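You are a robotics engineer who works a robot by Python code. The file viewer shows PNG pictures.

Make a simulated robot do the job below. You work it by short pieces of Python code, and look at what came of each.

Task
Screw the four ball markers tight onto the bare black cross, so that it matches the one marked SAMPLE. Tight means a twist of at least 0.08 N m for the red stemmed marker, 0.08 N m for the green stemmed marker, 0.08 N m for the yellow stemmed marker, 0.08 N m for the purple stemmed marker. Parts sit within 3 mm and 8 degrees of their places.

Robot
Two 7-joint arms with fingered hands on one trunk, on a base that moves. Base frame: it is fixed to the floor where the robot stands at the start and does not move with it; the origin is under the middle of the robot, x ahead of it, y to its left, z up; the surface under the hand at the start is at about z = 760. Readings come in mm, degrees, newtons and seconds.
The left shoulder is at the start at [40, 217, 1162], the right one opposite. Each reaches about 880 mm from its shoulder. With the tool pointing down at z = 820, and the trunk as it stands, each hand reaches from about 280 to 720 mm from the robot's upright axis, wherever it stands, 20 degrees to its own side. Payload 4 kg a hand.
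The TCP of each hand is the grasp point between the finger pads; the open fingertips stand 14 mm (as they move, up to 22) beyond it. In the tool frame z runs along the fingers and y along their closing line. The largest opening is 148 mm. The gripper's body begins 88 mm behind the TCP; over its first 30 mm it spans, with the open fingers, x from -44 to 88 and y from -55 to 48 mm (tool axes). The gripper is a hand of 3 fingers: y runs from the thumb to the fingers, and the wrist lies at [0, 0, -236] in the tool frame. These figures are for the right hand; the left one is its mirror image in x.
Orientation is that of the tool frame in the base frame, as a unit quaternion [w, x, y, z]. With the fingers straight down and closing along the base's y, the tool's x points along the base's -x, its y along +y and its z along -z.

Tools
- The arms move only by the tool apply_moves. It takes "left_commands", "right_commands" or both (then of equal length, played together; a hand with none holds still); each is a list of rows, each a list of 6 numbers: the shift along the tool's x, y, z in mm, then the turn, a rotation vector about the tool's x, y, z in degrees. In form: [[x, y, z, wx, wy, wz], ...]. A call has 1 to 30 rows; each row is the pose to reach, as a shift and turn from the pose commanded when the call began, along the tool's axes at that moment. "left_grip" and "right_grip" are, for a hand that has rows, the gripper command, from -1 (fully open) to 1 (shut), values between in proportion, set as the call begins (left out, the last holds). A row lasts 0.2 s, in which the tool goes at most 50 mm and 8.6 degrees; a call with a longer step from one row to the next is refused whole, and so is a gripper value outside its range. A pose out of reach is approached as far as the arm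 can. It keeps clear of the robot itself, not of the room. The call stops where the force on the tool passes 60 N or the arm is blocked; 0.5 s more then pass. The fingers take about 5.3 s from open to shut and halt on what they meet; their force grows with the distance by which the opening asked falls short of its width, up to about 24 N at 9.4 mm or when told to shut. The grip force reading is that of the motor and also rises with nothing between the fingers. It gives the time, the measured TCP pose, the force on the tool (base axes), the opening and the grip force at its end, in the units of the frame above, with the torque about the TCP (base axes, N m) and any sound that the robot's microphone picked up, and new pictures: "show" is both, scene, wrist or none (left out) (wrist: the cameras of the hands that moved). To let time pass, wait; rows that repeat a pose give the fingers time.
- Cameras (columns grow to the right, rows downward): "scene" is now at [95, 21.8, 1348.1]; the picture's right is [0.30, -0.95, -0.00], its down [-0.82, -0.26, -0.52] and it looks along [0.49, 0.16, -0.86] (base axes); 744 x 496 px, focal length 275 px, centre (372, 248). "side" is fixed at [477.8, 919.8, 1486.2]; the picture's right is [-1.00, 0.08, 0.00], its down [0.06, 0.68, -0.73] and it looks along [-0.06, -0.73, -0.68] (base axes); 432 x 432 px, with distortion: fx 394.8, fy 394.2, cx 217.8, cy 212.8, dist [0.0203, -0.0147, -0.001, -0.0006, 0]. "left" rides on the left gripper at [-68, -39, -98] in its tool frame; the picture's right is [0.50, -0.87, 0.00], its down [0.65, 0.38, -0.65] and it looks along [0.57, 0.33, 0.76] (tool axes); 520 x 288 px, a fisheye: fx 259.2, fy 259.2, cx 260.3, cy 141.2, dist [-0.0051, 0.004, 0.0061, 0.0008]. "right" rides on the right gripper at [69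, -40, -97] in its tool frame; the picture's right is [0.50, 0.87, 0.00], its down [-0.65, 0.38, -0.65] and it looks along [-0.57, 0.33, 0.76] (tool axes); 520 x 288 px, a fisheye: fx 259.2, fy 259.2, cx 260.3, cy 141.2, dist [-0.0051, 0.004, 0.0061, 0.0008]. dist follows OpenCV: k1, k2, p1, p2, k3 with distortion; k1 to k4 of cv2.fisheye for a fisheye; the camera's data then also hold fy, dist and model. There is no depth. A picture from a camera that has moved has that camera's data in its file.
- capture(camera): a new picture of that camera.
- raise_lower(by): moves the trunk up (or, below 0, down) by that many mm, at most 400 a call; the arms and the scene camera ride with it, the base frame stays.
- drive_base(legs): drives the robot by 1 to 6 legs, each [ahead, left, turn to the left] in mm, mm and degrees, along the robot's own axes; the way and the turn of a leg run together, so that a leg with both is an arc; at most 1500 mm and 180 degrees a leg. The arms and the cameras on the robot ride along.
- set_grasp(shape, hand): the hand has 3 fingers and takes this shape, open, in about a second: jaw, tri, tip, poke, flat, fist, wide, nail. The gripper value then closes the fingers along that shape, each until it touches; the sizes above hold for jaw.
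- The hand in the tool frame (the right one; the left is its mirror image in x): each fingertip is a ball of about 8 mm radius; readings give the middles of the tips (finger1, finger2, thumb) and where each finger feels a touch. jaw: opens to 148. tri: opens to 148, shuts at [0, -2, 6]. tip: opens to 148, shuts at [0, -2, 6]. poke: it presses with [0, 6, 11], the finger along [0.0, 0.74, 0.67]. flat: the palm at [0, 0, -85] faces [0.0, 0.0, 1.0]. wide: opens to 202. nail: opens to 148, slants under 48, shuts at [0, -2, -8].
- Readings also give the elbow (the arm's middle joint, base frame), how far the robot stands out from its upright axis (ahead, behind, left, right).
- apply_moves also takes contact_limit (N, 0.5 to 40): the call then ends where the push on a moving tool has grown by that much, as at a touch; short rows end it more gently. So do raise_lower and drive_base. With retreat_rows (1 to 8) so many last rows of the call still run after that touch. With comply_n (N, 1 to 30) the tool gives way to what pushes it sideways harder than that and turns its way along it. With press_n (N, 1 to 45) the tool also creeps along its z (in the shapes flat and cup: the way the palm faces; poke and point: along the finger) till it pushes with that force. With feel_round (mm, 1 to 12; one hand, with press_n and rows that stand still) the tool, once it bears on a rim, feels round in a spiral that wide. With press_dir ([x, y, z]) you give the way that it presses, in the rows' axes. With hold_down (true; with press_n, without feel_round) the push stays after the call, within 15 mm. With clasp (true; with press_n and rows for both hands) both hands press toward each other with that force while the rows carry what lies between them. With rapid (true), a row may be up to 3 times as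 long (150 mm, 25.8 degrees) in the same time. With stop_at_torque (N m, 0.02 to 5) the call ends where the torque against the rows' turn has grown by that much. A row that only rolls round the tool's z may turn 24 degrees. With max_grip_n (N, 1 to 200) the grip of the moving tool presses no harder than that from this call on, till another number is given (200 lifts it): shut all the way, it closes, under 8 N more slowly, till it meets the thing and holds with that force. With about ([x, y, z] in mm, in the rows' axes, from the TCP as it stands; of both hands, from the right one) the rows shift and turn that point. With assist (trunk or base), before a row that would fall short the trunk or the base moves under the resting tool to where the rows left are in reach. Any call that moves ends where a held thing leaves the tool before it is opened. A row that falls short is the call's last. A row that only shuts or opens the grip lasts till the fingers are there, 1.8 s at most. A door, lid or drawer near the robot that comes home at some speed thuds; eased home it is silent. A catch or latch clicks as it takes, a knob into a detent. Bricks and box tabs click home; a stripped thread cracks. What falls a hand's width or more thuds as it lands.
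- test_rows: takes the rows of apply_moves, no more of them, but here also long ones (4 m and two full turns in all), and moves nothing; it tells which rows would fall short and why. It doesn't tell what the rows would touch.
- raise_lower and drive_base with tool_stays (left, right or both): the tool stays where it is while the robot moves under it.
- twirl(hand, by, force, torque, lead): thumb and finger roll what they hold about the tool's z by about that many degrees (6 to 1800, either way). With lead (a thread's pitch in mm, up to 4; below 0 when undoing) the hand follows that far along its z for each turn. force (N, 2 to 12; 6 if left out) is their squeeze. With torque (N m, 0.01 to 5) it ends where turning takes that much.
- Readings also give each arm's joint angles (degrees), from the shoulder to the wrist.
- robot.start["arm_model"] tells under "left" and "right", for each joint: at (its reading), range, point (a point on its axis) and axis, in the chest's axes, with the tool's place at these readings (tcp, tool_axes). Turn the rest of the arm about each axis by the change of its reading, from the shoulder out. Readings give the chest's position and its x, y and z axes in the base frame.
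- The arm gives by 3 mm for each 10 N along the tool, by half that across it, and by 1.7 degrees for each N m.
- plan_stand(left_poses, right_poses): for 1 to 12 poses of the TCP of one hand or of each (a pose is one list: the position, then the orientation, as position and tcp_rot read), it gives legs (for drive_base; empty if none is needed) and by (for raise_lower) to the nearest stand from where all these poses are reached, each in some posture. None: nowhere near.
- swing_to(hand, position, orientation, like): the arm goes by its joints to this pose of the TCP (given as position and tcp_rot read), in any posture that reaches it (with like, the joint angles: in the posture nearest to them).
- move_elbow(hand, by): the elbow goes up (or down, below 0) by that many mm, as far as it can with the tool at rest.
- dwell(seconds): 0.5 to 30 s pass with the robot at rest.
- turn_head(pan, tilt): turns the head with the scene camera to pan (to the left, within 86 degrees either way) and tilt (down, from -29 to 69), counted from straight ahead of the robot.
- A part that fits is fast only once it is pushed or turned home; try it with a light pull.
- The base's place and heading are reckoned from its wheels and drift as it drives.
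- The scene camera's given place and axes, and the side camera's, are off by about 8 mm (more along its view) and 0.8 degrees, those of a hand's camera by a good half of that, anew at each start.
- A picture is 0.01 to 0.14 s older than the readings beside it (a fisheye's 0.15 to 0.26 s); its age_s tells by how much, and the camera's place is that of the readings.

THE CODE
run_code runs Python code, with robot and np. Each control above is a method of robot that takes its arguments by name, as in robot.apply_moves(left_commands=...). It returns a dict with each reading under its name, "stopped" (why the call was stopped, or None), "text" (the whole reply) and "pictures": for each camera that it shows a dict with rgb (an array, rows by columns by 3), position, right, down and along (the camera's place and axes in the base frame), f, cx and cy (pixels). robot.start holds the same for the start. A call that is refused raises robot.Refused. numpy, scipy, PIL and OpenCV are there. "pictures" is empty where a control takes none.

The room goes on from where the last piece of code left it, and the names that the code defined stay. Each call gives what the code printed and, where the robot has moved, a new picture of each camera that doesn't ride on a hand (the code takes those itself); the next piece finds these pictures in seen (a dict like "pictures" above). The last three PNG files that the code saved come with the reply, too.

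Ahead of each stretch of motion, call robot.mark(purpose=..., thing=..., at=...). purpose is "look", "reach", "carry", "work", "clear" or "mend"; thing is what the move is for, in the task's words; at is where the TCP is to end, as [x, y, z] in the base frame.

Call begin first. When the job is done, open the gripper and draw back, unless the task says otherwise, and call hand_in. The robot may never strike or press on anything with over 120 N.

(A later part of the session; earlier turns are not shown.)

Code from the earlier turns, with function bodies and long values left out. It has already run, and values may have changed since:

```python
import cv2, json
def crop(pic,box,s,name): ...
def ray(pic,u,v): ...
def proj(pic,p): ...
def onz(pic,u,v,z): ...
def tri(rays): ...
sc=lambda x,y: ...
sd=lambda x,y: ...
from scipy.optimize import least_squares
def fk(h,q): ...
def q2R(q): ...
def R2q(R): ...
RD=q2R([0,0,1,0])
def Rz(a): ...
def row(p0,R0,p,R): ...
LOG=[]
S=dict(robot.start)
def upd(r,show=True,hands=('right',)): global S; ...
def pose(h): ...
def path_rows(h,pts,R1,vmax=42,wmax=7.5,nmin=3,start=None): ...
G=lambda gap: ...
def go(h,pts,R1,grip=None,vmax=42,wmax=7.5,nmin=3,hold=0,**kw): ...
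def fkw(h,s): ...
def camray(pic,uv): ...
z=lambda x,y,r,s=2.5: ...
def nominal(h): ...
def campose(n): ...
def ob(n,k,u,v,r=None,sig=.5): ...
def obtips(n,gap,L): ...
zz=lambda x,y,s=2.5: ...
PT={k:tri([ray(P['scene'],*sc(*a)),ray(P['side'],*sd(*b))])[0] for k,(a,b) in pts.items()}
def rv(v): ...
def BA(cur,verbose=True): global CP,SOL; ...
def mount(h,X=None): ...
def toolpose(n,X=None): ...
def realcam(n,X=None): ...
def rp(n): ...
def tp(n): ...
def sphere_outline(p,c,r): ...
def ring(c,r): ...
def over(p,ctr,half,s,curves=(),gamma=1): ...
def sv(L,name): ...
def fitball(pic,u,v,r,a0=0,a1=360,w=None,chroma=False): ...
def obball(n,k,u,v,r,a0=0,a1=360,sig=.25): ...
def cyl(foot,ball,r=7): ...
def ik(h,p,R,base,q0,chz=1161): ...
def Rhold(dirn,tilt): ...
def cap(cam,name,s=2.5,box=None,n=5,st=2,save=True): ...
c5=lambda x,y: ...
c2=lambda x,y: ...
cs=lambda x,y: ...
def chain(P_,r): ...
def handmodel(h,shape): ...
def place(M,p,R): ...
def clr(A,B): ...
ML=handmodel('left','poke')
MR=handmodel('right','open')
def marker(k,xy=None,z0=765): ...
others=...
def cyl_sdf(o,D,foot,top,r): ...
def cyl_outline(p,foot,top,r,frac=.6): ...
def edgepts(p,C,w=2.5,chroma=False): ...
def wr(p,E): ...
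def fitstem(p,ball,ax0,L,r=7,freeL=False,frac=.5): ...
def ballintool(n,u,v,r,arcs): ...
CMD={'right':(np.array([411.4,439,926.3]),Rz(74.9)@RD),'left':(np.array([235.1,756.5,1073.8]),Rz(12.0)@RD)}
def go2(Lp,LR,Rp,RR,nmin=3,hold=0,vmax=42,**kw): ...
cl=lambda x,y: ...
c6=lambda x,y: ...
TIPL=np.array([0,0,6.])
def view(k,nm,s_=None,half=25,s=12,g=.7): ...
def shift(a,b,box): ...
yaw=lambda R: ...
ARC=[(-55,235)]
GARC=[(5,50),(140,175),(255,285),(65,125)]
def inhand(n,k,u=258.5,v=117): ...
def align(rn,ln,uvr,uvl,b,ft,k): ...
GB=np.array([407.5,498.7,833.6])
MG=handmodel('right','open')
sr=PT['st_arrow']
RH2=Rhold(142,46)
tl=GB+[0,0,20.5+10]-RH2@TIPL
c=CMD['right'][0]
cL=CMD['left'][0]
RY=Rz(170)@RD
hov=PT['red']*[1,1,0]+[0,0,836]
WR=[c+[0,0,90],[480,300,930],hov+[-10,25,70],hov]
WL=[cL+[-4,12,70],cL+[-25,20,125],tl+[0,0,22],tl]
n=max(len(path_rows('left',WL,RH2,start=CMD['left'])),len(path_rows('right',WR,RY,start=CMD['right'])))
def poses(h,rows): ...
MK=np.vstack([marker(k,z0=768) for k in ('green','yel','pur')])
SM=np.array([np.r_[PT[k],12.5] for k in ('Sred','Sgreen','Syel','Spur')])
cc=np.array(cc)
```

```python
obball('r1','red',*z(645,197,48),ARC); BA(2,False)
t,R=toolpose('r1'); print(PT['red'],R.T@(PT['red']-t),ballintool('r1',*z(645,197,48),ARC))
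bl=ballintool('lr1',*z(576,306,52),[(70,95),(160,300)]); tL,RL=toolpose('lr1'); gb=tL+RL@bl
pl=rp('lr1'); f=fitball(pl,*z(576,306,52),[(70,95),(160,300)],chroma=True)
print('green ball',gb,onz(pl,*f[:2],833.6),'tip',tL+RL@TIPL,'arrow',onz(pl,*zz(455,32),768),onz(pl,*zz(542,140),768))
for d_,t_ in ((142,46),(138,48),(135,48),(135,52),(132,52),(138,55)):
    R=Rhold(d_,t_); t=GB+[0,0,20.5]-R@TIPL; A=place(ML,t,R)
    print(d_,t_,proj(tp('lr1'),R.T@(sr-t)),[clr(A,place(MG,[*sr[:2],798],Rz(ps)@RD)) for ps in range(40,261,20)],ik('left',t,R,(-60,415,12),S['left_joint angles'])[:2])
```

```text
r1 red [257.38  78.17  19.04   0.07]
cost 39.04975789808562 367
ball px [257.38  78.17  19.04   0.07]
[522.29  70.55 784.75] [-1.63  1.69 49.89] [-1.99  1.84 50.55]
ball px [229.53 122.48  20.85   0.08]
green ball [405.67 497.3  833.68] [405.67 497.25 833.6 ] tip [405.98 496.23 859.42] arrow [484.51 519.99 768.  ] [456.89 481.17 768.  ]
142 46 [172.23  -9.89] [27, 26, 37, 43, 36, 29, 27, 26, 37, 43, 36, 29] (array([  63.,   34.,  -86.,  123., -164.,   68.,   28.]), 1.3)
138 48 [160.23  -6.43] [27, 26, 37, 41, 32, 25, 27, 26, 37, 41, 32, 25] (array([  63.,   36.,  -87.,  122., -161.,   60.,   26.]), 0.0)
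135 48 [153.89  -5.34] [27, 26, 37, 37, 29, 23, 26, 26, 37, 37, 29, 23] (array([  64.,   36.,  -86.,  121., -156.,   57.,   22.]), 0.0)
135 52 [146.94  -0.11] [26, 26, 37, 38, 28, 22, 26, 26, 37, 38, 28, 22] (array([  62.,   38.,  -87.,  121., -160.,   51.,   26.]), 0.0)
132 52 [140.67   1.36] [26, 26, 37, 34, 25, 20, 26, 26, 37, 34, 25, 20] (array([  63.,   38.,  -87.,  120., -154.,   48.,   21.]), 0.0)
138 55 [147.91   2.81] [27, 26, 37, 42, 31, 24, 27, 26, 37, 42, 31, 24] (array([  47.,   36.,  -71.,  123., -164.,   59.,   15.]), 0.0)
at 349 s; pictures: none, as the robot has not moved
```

```python
t,R=toolpose('r1'); BT=np.array([-.1,-.2,7.2]); d=PT['red']-(t+R@BT); print(d)
dl=gb+[0,0,20.6]-(tL+RL@TIPL); print(dl)
go2([CMD['left'][0]+dl*[1,1,.3],CMD['left'][0]+dl],CMD['left'][1],[CMD['right'][0]+d*[1,1,.5],CMD['right'][0]+d],RY@R.T@CMD['right'][1],vmax=16,nmin=4,right_grip=G(34))
print(S.get('left_touch'))
cap('right','r2',5,(176,30,336,190)); b=ballintool('r2',256.5,113,24.7,[(-50,65),(110,230)]); print(b)
cap('left','lr2',5,(160,50,320,190)); bl=ballintool('lr2',234,123,21,[(70,95),(160,290)]); tL,RL=toolpose('lr2'); print(RL@(bl-TIPL))
```

```text
[ -1.7   -1.36 -42.71]
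[-0.31  1.07 -5.13]
every row is in reach
left fingertips at the last pose, as now bent (base frame): [[390.0, 533.0, 874.0], [370.0, 506.0, 874.0], [407.0, 499.0, 854.0]]
right fingertips at the last pose, as now bent (base frame): [[543.0, 52.0, 786.0], [496.0, 60.0, 786.0], [527.0, 97.0, 786.0]]
t 350.2 stopped: None
left
  position=[402.6, 500.4, 858.5]
  tcp_rot=[0.17, -0.402, 0.831, -0.345]
  wrist_force=[-0.7, 0.5, 0.8]
  ft_torque=[-0.01, 0.0, 0.0]
  finger_gap=0.1
  grip_force=0.0
  fingertips=[[-16.9, 10.4, -31.9], [16.4, 9.3, -31.9], [0.6, 0.0, 6.4]]
  joint angles=[65.0, 33.9, -87.2, 124.1, -164.4, 68.6, 28.7]
  elbow=[178.2, 868.3, 1028.8]
right
  position=[522.0, 69.5, 791.0]
  tcp_rot=[0.001, 0.996, -0.088, 0.002]
  wrist_force=[-0.5, 0.1, 0.3]
  ft_torque=[0.01, -0.02, 0.01]
  finger_gap=33.8
  grip_force=0.1
  fingertips=[[20.8, 12.3, 5.8], [-21.2, 11.5, 5.8], [0.1, -25.1, 6.3]]
  joint angles=[90.9, 59.1, -117.5, 81.0, -106.3, 74.7, -68.1]
  elbow=[289.8, -38.9, 1151.6]
  left_touch [None, None, [0.0, 6.2, 10.0]]
  left joints allow a turn about the tool's z of [200.0, -150.0]
  right joints allow a turn about the tool's z of [250.0, -100.0]
right meas-cmd [ 0.74  0.42 -2.29] [ 0.18 -0.4  -0.11]
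left meas-cmd [-1.19 -2.02 -4.64] [ 0.7   0.42 -0.24]
[None, None, [0.0, 6.2, 10.0]]
ball px [256.15 112.24  24.42   0.11]
[-0.54  0.61  8.51]
ball px [235.27 124.29  21.23   0.08]
[ -0.68  -0.4  -21.51]
at 350 s; pictures: scene, side, r2.png, lr2.png
```

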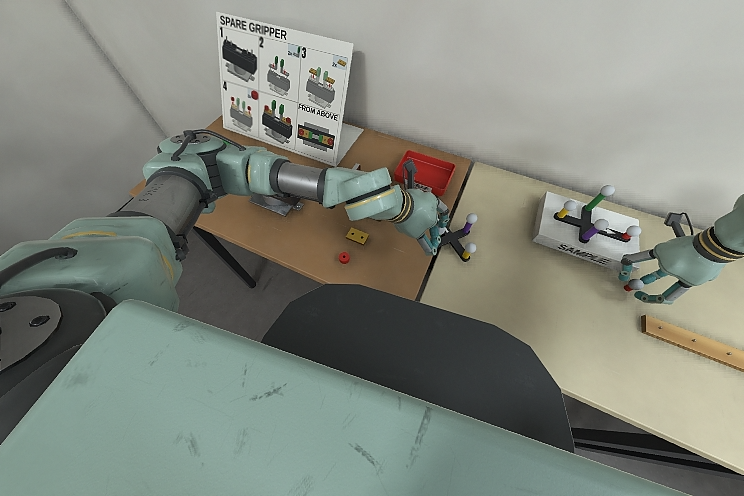

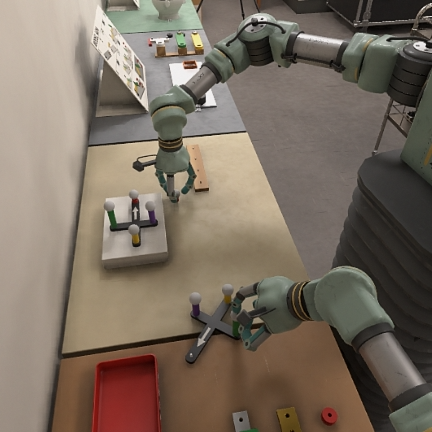

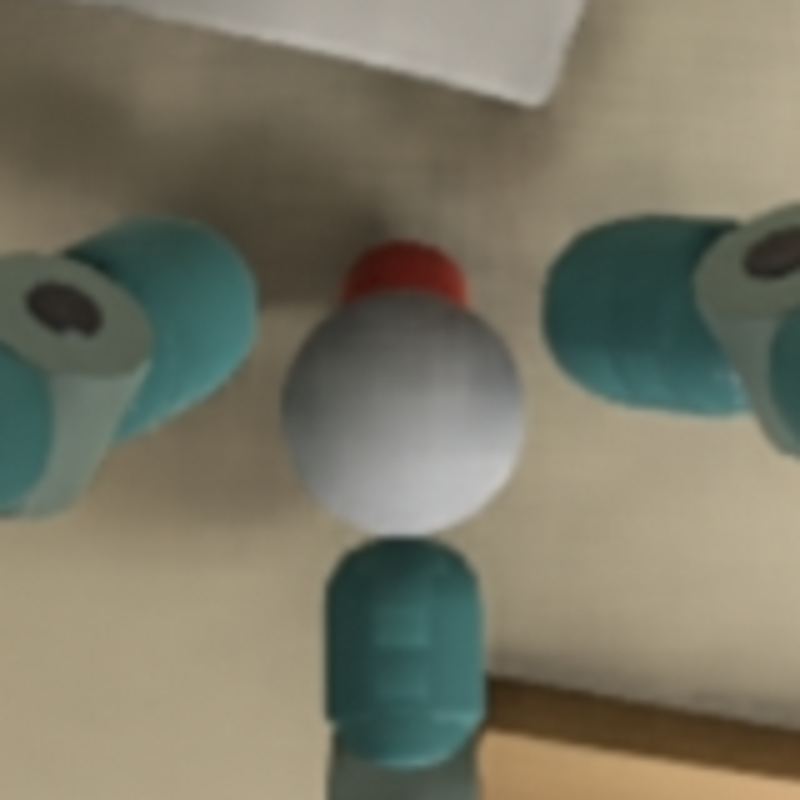

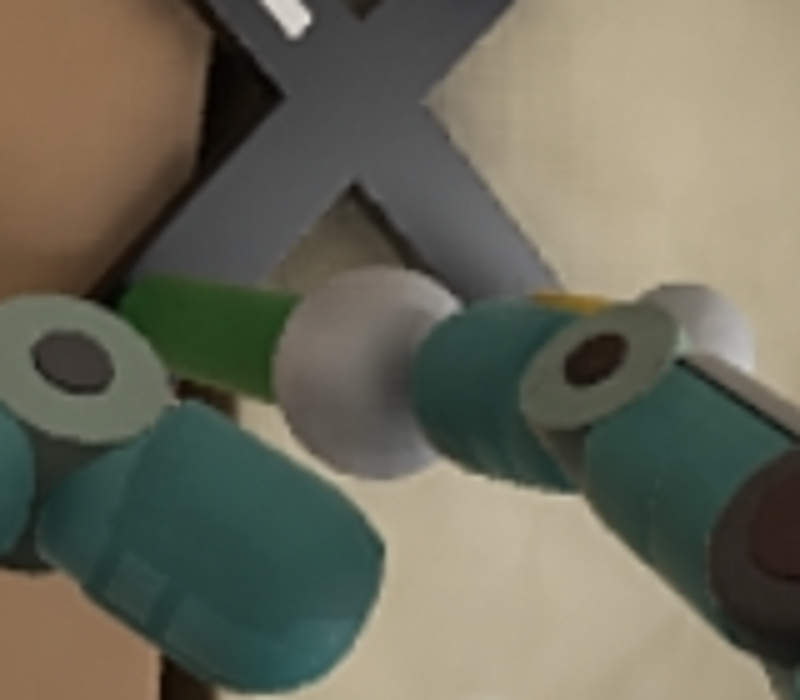

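```python
robot.mark(purpose='work',thing='bare black cross',at=[402.6,500.4,857])
r=upd(robot.apply_moves(left_commands=[[0]*6]*3,press_n=7,press_dir=(RL.T@[0,0,-1.]).tolist(),hold_down=True),hands=('left',))
robot.mark(purpose='reach',thing='red stemmed marker',at=[522,69.5,791])
upd(robot.apply_moves(right_commands=[[0]*6]*2,right_grip=1,max_grip_n=12))
cap('right','r3',save=False); b,ft=inhand('r3','red',256,113)
cap('left','lr3')
```

```text
t 351.0 stopped: None
left
  position=[404.2, 502.1, 856.7]
  tcp_rot=[0.17, -0.401, 0.831, -0.345]
  wrist_force=[-1.2, 0.2, 2.2]
  ft_torque=[-0.01, 0.0, 0.02]
  finger_gap=0.1
  grip_force=0.1
  fingertips=[[-16.9, 10.4, -31.9], [16.4, 9.3, -31.9], [0.6, 0.0, 6.4]]
  joint angles=[64.8, 34.2, -87.2, 123.9, -164.2, 68.1, 28.6]
  elbow=[175.7, 871.8, 1026.0]
  left_still pressing with 7
  left_touch [None, None, [-0.3, 3.7, 9.7]]
  left hand out of reach, approached as far as the arm can row 1 (row 1: joint 5 at its end (1 is at the shoulder); short by 0.0 mm and 0.0 degrees)
  left joints allow a turn about the tool's z of [190.0, -150.0]
t 352.4 stopped: None
right
  position=[521.9, 69.3, 790.6]
  tcp_rot=[0.001, 0.996, -0.088, 0.001]
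  wrist_force=[0.6, -0.3, 0.0]
  ft_torque=[-0.03, 0.0, -0.02]
  finger_gap=21.2
  grip_force=8.2
  fingertips=[[16.1, 9.7, 5.5], [-17.0, 8.5, 5.0], [0.2, -17.9, 6.6]]
  joint angles=[91.0, 59.1, -117.6, 81.0, -106.2, 74.8, -68.2]
  elbow=[291.6, -37.7, 1150.2]
  left_mean force [-0.61, -0.72, 2.65]
  left_still pressing with 7
  left_touch [None, None, [0.5, 4.2, 11.3]]
  right_mean force [0.03, 0.04, 0.36]
  right_touch [[11.4, 7.4, 5.1], [-11.4, 7.1, 5.1], [-0.3, -11.8, 6.4]]
  right joints allow a turn about the tool's z of [250.0, -100.0]
ball px [256.75 114.4   25.12   0.21]
ball [0.65 0.32 4.89] foot [-0.59  0.07 28.35] [-1.25  0.23  8.33 23.5 ] 0.14685543268791984
box (198, 40) s 7
at 352 s; pictures: scene, side, a.png, lr3.png
```

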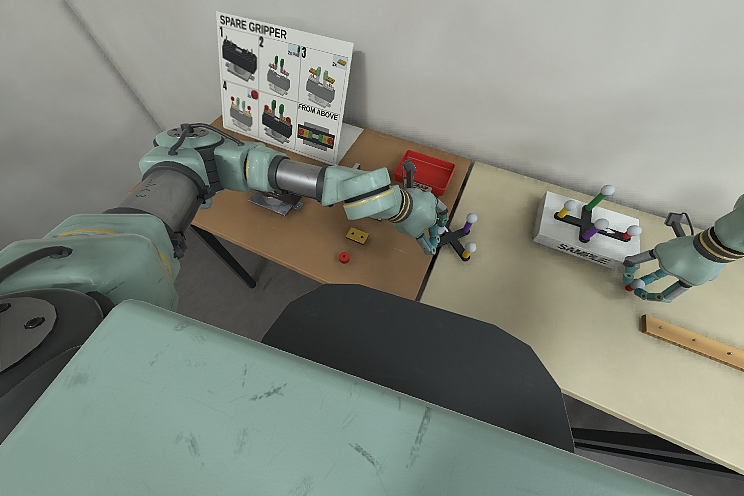

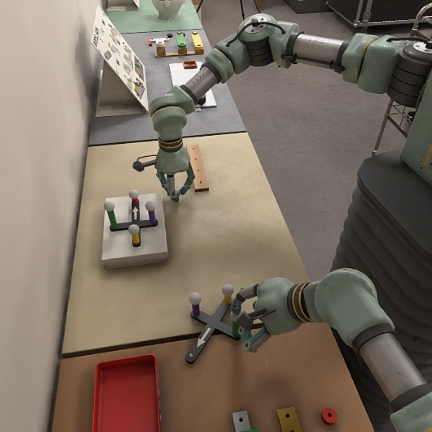

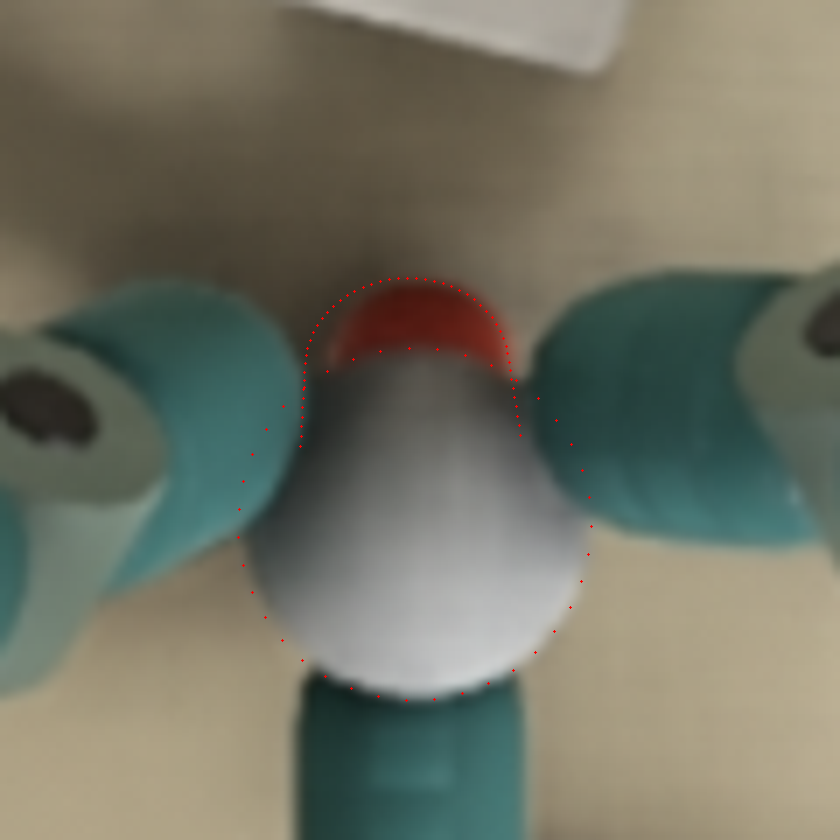

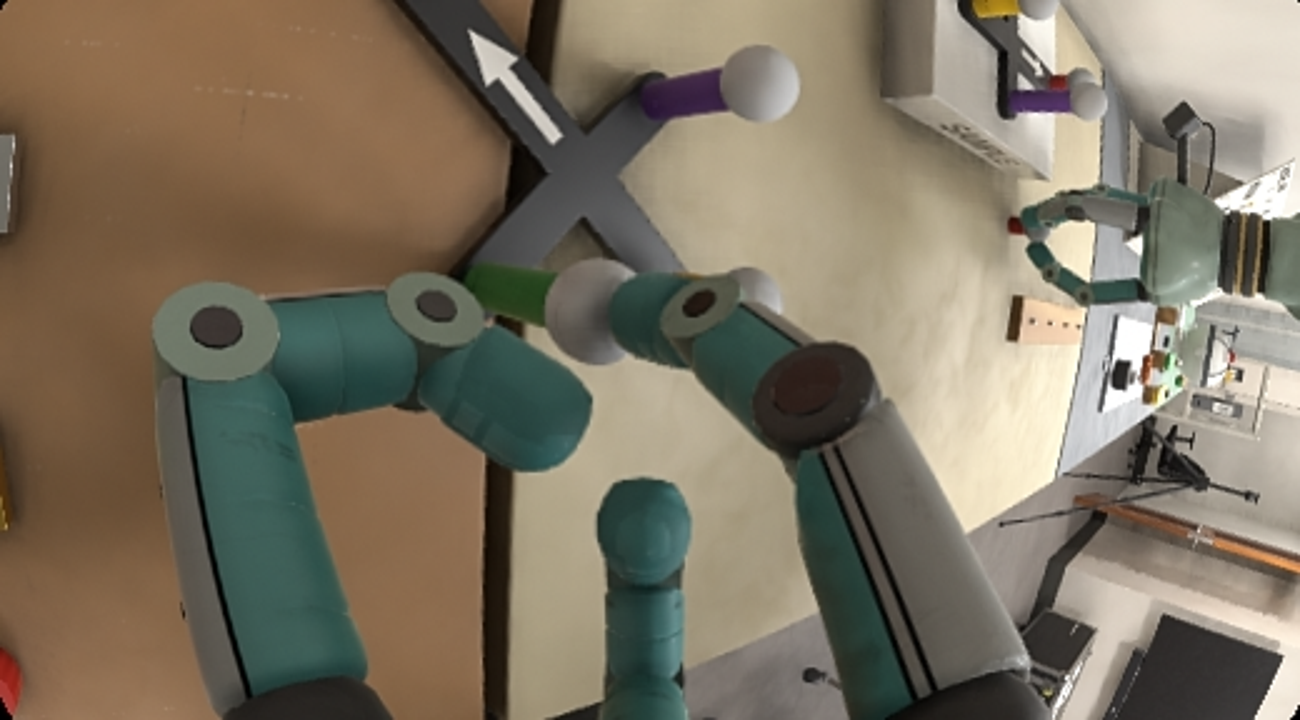

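```python
tL,RL=toolpose('lr3')
print(ik('left',tL,Rz(-6)@RL,(-60,415,12),S['left_joint angles'])[:2])
w=RL.T@[0,0,-6.]
robot.mark(purpose='mend',thing='bare black cross',at=tL.tolist())
rows=[[0,0,0,*map(float,w*s)] for s in (.4,.8,1,1,1)]
r=upd(robot.apply_moves(left_commands=rows,about=[0,4,10.5],press_n=7,press_dir=(RL.T@[0,0,-1.]).tolist(),hold_down=True),hands=('left','right'))
cap('left','lr4'); bl=ballintool('lr4',239,124,21,[(70,95),(160,290)]); tL,RL=toolpose('lr4'); pl=rp('lr4'); print(RL@(bl-TIPL),tL+RL@bl)
```

```text
(array([  67.,   35.,  -89.,  121., -155.,   59.,   24.]), 0.0)
t 353.6 stopped: None
left
  position=[404.8, 502.3, 856.6]
  tcp_rot=[0.155, -0.358, 0.849, -0.356]
  wrist_force=[-1.4, -0.1, 6.9]
  ft_torque=[-0.04, -0.02, 0.02]
  finger_gap=0.1
  grip_force=0.1
  fingertips=[[-16.9, 10.4, -31.9], [16.4, 9.3, -31.9], [0.6, 0.0, 6.4]]
  joint angles=[67.8, 35.7, -90.1, 121.8, -156.5, 59.1, 25.0]
  elbow=[176.8, 882.1, 1044.5]
right
  position=[521.8, 69.4, 790.7]
  tcp_rot=[0.001, 0.996, -0.088, 0.001]
  wrist_force=[-0.8, 0.1, 0.3]
  ft_torque=[0.01, 0.0, -0.01]
  finger_gap=21.2
  grip_force=8.6
  fingertips=[[16.1, 9.7, 5.5], [-17.0, 8.5, 5.0], [0.2, -17.9, 6.6]]
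  joint angles=[91.0, 59.0, -117.6, 80.9, -106.1, 74.8, -68.3]
  elbow=[290.5, -37.0, 1151.1]
  left_mean force [-1.02, 0.1, 6.73]
  left_still pressing with 7
  left_touch [None, None, [-0.1, 4.0, 10.6]]
  right_mean force [0.2, -0.1, 0.08]
  right_touch [[11.0, 7.0, 7.2], [-10.9, 7.2, 5.2], [-0.2, -12.0, 5.6]]
  left joints allow a turn about the tool's z of [230.0, -190.0]
ball px [238.61 124.85  21.41   0.12]
[ -0.62  -1.37 -19.39] [407.92 497.84 833.15]
at 354 s; pictures: scene, side, lr4.png
```

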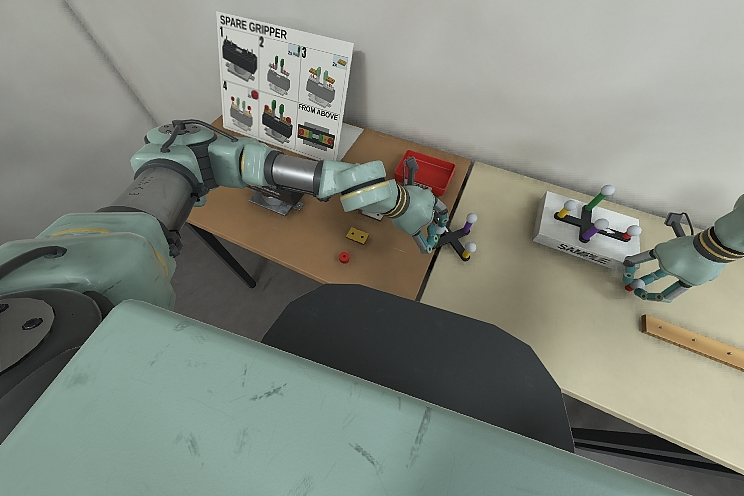

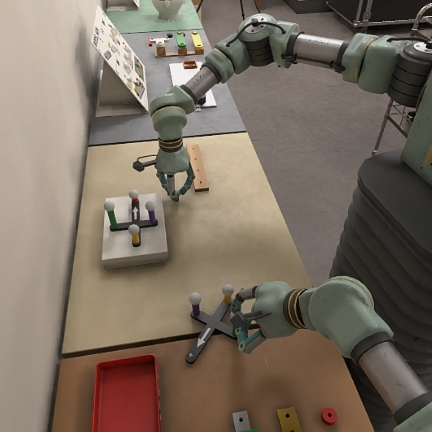

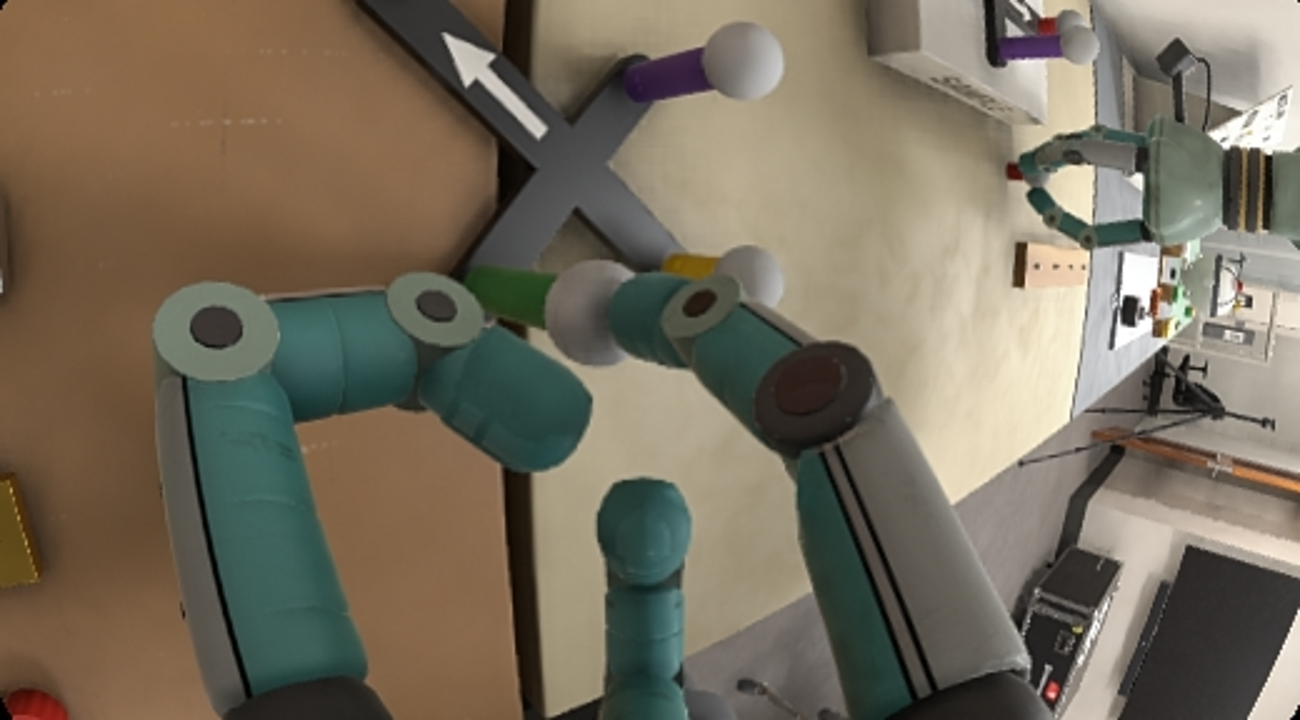

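```python
a1,a0=onz(pl,*zz(441,32),768),onz(pl,*zz(543,134),768); print(a1,a0)
sr=a1+(a1-a0)/np.linalg.norm(a1-a0)*19.9; sr[2]=770.6; print(sr)
CMD['right']=toolpose('r3'); c=CMD['right'][0]; RI=Rz(232)@RD; hov=np.r_[sr[:2],826]
W=[c+[-6,0,100],[490,230,915],[545,400,900],hov+[22,-14,35],hov]
rows=path_rows('right',W,RI,start=CMD['right']); A=place(ML,tL,RL)
MRr=np.vstack([handmodel('right','grip'),chain([[0,0,6],[0,0,24]],8)])
cc=np.array([(clr(A,place(MRr,*pp)),clr(MK,place(MRr,*pp)),clr(SM,place(MRr,*pp))) for pp in poses('right',rows)]); print(cc.T)
print([clr(A,place(MG,[*sr[:2],798],Rz(ps)@RD)) for ps in range(20,261,20)])
tt=robot.test_rows(right_commands=rows)['text']; print(tt); assert tt.startswith('every') and cc.min()>14
robot.mark(purpose='carry',thing='red stemmed marker',at=[*map(float,sr[:2]),801])
go('right',W,RI)
cap('left','lr5'); cap('right','r5',8,(198,10,318,150))
```

```text
[486.69 521.31 768.  ] [459.17 482.01 768.  ]
[498.1  537.61 770.6 ]
[[381 379 376 362 328 288 248 211 176 147 122  99  80  67  54  36  29  26
   25]
 [300 301 304 300 275 243 211 180 149 117  89  67  49  46  48  53  48  43
   41]
 [ 47  63  73  82  78  65  58  66  87  94 111 138 161 186 209 225 233 237
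  239]]
[14, 25, 23, 32, 32, 28, 22, 25, 23, 32, 32, 28, 22]
every row is in reach
right fingertips at the last pose, as now bent (base frame): [[514.0, 545.0, 821.0], [495.0, 519.0, 821.0], [484.0, 548.0, 820.0]]
t 358.5 stopped: None
right
  position=[496.1, 537.4, 827.2]
  tcp_rot=[-0.002, 0.898, 0.441, -0.004]
  wrist_force=[-0.4, -0.5, -0.3]
  ft_torque=[0.04, 0.07, -0.05]
  finger_gap=21.4
  grip_force=11.9
  fingertips=[[15.7, 10.4, 4.8], [-17.0, 8.5, 5.0], [0.1, -16.6, 4.8]]
  joint angles=[90.3, 2.5, -112.1, 62.7, -103.1, 83.7, -96.2]
  elbow=[377.5, 298.4, 1153.0]
  left_still pressing with 7
  left_touch [None, None, [1.0, 3.0, 10.6]]
  right_touch [[10.8, 7.6, 5.9], [-10.8, 6.5, 5.8], [-0.8, -11.2, 4.6]]
  right joints allow a turn about the tool's z of [290.0, -70.0]
  meas-cmd [-2.   -0.21  1.2 ] [0.01 0.51 0.31]
at 358 s; pictures: scene, side, lr5.png, r5.png
```

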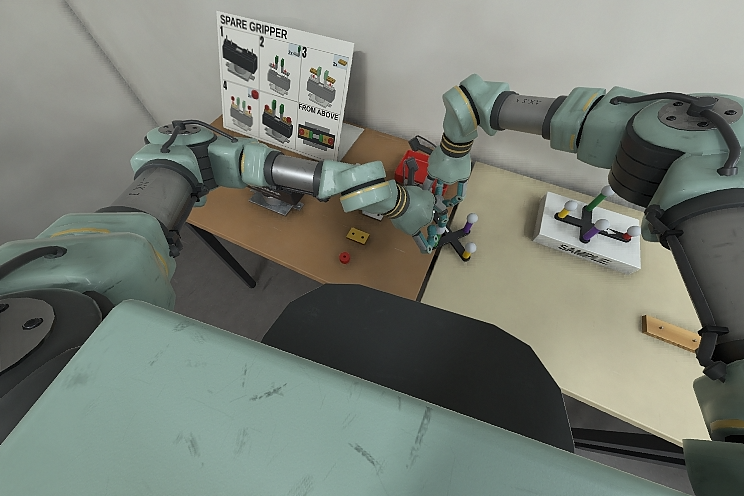

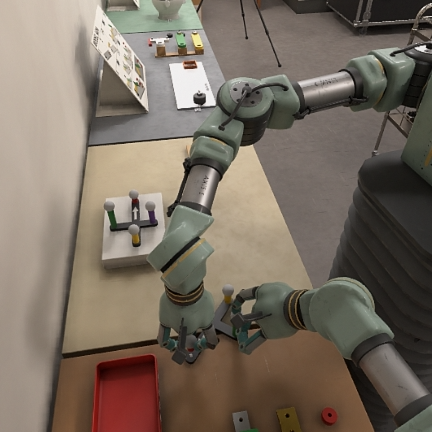

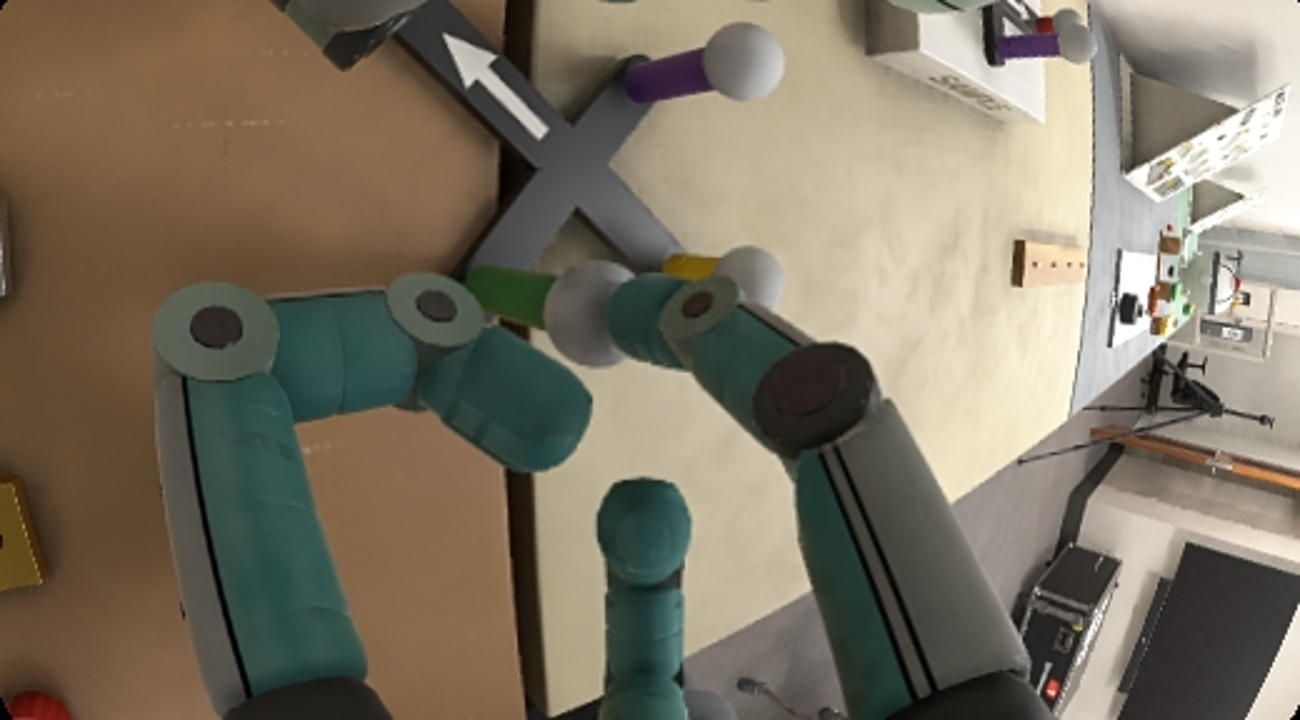

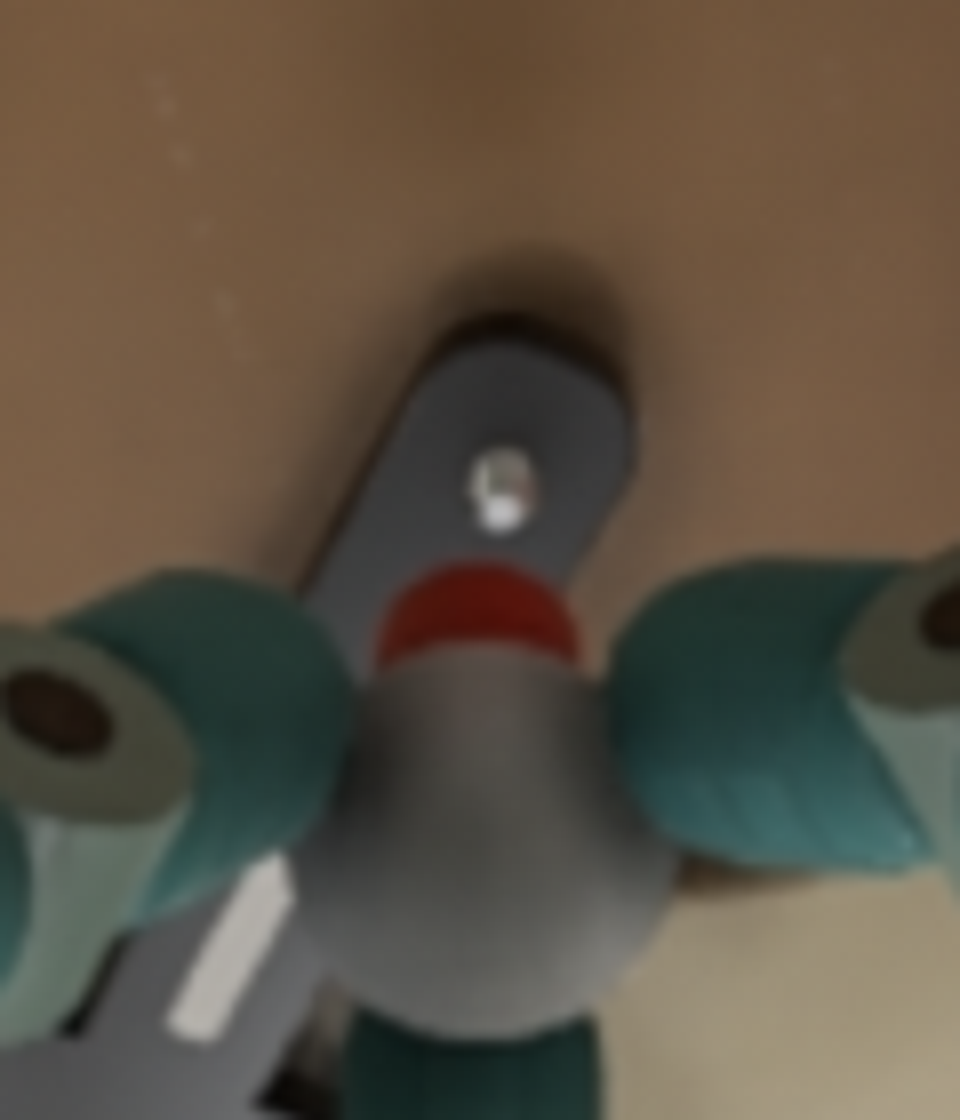

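```python
def redfoot(n):
    p=tp(n); f=fitball(p,257.5,115,25,GARC,chroma=True); dd=wr(p,f[:2])[0]
    b1=p['position']+dd*SOL['r'][0]/np.sin(f[2]/259.2); b=p['position']+dd*(5.8-p['position'][2])/dd[2]; x=np.zeros(2)
    for w in (3,2):
        C=cyl_outline(p,b+[x[0],x[1],23.8],b,7.2,.05)[4:-4]; E,W=edgepts(p,C,w,chroma=True); D=wr(p,E)
        s=least_squares(lambda x:W*cyl_sdf(p['position'],D,b+[x[0],x[1],23.8],b,7.2),x,loss='soft_l1',f_scale=.15); x=s.x
    ft=b+[x[0],x[1],23.8]; print(n,f,b1,b,ft,np.median(np.abs(s.fun)))
    sv([over(p,(258,100),60,7,[sphere_outline(p,b,12.45),cyl_outline(p,ft,b,7.2,.05)],gamma=.7)],'a.png'); return b,ft
redfoot('r3'); b,ft=redfoot('r5')
t,R=toolpose('r5'); s1=onz(rp('r5'),198+502/8-.5,10+490/8-.5,770.6); print(s1,sr,t+R@ft)
d=s1+[0,0,2.8+1.2]-(t+R@ft); print(d); assert np.linalg.norm(d[:2])<4
go('right',[CMD['right'][0]+d*[1,1,.5],CMD['right'][0]+d],CMD['right'][1],vmax=10,nmin=4)
cap('right','r6',save=False); t6,R6=toolpose('r6'); print(t6+R6@ft-s1)
def warp(n,ctr,zp,half=22,s=12):
    g=np.arange(-half,half,1/s); X,Y=np.meshgrid(ctr[0]+g,ctr[1]-g); p=rp(n); U=proj(p,np.c_[X.ravel(),Y.ravel(),np.full(X.size,zp)]).astype(np.float32)
    return cv2.remap(np.uint8(255*(p['rgb']/255.)**.6),U[:,0].reshape(X.shape),U[:,1].reshape(X.shape),cv2.INTER_CUBIC)
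w5,w6=warp('r5',s1,768),warp('r6',s1,768); sv([w5,w6,w5//2+w6//2],'b.png')
```

```text
r3 [257.19 114.16  24.87   0.2 ] [0.21 0.81 5.99] [0.33 0.74 5.8 ] [ 0.28  1.09 29.6 ] 0.04918156127998856
box (198, 40) s 7
r5 [257.2  114.75  25.13   0.12] [0.66 0.57 4.75] [0.02 0.92 5.8 ] [ 0.11  0.77 29.6 ] 0.018137481754782067
box (198, 40) s 7
[498.88 537.32 770.6 ] [498.1  537.61 770.6 ] [497.34 537.41 797.63]
[  1.54  -0.09 -23.03]
t 359.6 stopped: None
right
  position=[498.2, 537.2, 804.0]
  tcp_rot=[-0.002, 0.898, 0.441, -0.002]
  wrist_force=[-0.3, -1.1, 3.7]
  ft_torque=[-0.01, 0.03, 0.01]
  finger_gap=21.8
  grip_force=11.7
  fingertips=[[14.2, 9.4, 4.5], [-17.0, 8.5, 5.0], [0.1, -16.6, 4.8]]
  joint angles=[87.9, 1.9, -112.6, 60.5, -103.6, 82.1, -96.6]
  elbow=[377.3, 301.4, 1137.4]
  left_still pressing with 7
  left_touch [None, None, [0.5, 2.2, 10.4]]
  right_touch [[10.6, 6.5, 5.3], [-10.7, 7.0, 4.7], [0.3, -11.1, 4.8]]
  right joints allow a turn about the tool's z of [290.0, -70.0]
  meas-cmd [-1.44 -0.32  1.03] [0.11 0.31 0.31]
[ 0.11 -0.23  4.58]
at 360 s; pictures: scene, side, a.png, b.png
```

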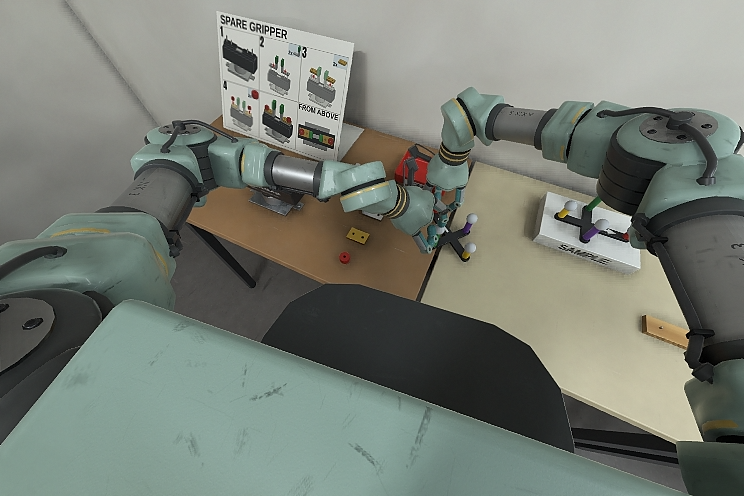

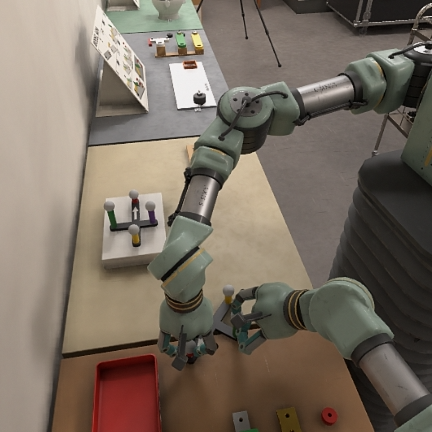

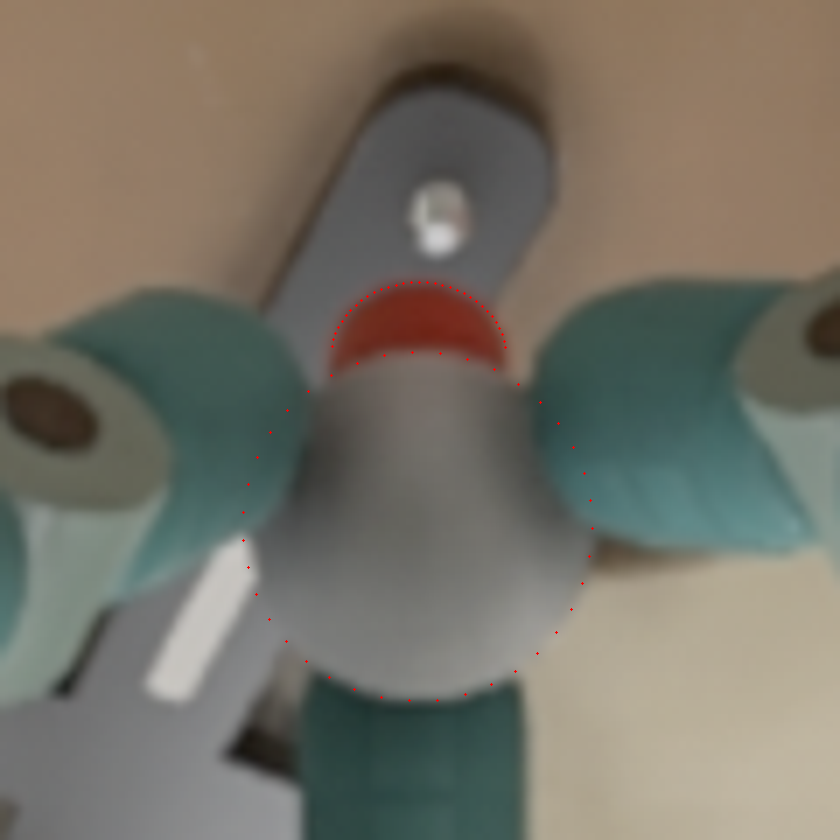

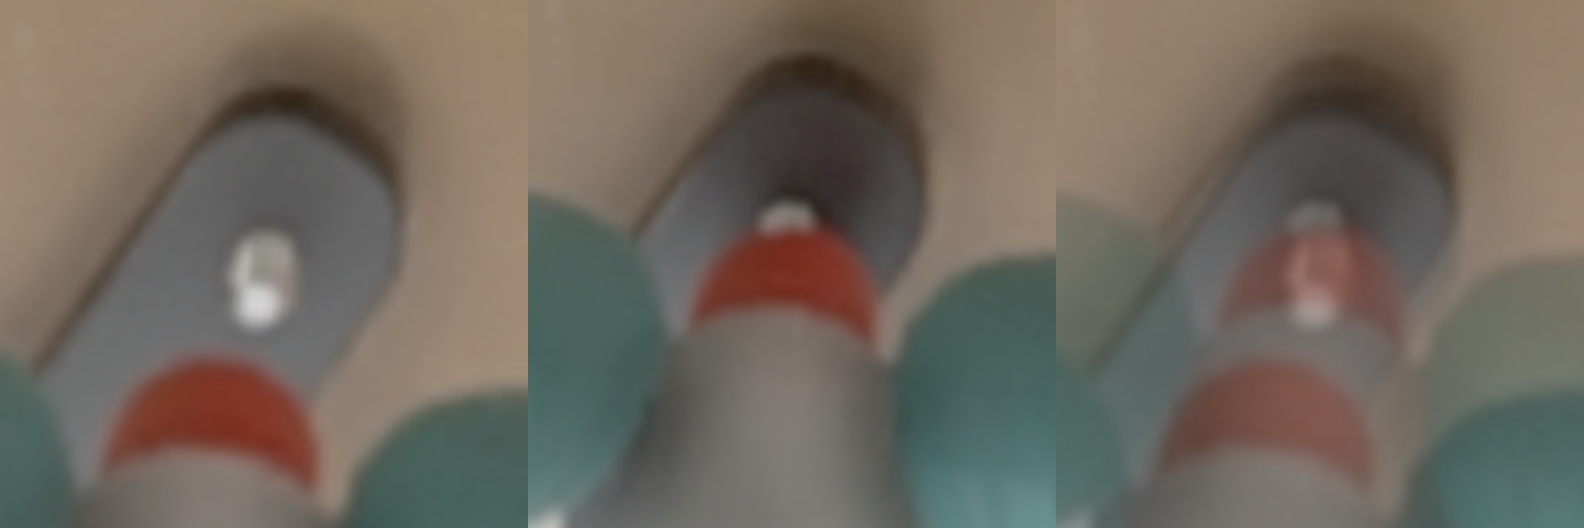

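```python
print(S['left_wrist_force'],S['left_position'],[ (r_['left_wrist_force'],r_['left_position']) for r_ in LOG[-5:]])
cap('left','lr6'); cap('right','r6')
for n,uv in (('lr1',(740,82)),('lr2',(755,82)),('lr3',(759,83)),('lr4',(744,61)),('lr5',(744,61)),('lr6',(744,61))):
    p=rp(n); f=fitball(p,*z(*uv,39),[(-130,130)],chroma=True); D=SOL['r'][0]/np.sin(f[2]/259.2)
    g=fitball(p,229.5 if n=='lr1' else 237,124,21,[(70,95),(160,290)],chroma=True)
    print(n,f,p['position']+wr(p,f[:2])[0]*D,onz(p,*f[:2],819.5),'green',onz(p,*g[:2],833.6))
print(onz(rp('r5'),198+190/8-.5,10+1033/8-.5,768),tri([ray(rp('r5'),198+190/8-.5,10+1033/8-.5),ray(rp('lr5'),*zz(544,134))]))
sv([warp(n,[462,490],768,70,4) for n in ('lr1','lr5','lr6')],'a.png')
```

```text
[1.2, -0.9, 5.8] [404.5, 504.2, 856.8] [([-1.2, 0.2, 2.2], [404.2, 502.1, 856.7]), ([-0.6, -0.8, 3.4], [404.3, 502.4, 856.9]), ([-1.4, -0.1, 6.9], [404.8, 502.3, 856.6]), ([-0.4, -2.7, 6.8], [404.5, 504.0, 857.2]), ([1.2, -0.9, 5.8], [404.5, 504.2, 856.8])]
lr1 [295.49  32.53  15.21   0.06] [483.12 442.6  818.35] [482.57 443.67 819.5 ] green [405.65 497.27 833.6 ]
lr2 [300.96  32.52  15.44   0.06] [483.4  443.48 818.28] [482.8  444.67 819.5 ] green [405.99 498.29 833.6 ]
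lr3 [303.56  33.02  15.37   0.06] [484.73 443.35 817.93] [483.95 444.91 819.5 ] green [407.38 498.79 833.6 ]
lr4 [297.    23.94  15.67   0.07] [485.06 442.91 818.19] [484.48 444.2  819.5 ] green [407.95 498.14 833.6 ]
lr5 [297.12  24.18  15.68   0.05] [484.28 444.1  819.14] [484.12 444.45 819.5 ] green [407.11 499.35 833.6 ]
lr6 [297.75  24.53  15.65   0.07] [484.2  443.75 818.76] [483.87 444.49 819.5 ] green [406.82 499.95 833.6 ]
[459.18 480.85 768.  ] (array([459.16, 482.  , 768.5 ]), [0.6, 0.6])
at 360 s; pictures: lr6.png, r6.png, a.png
```

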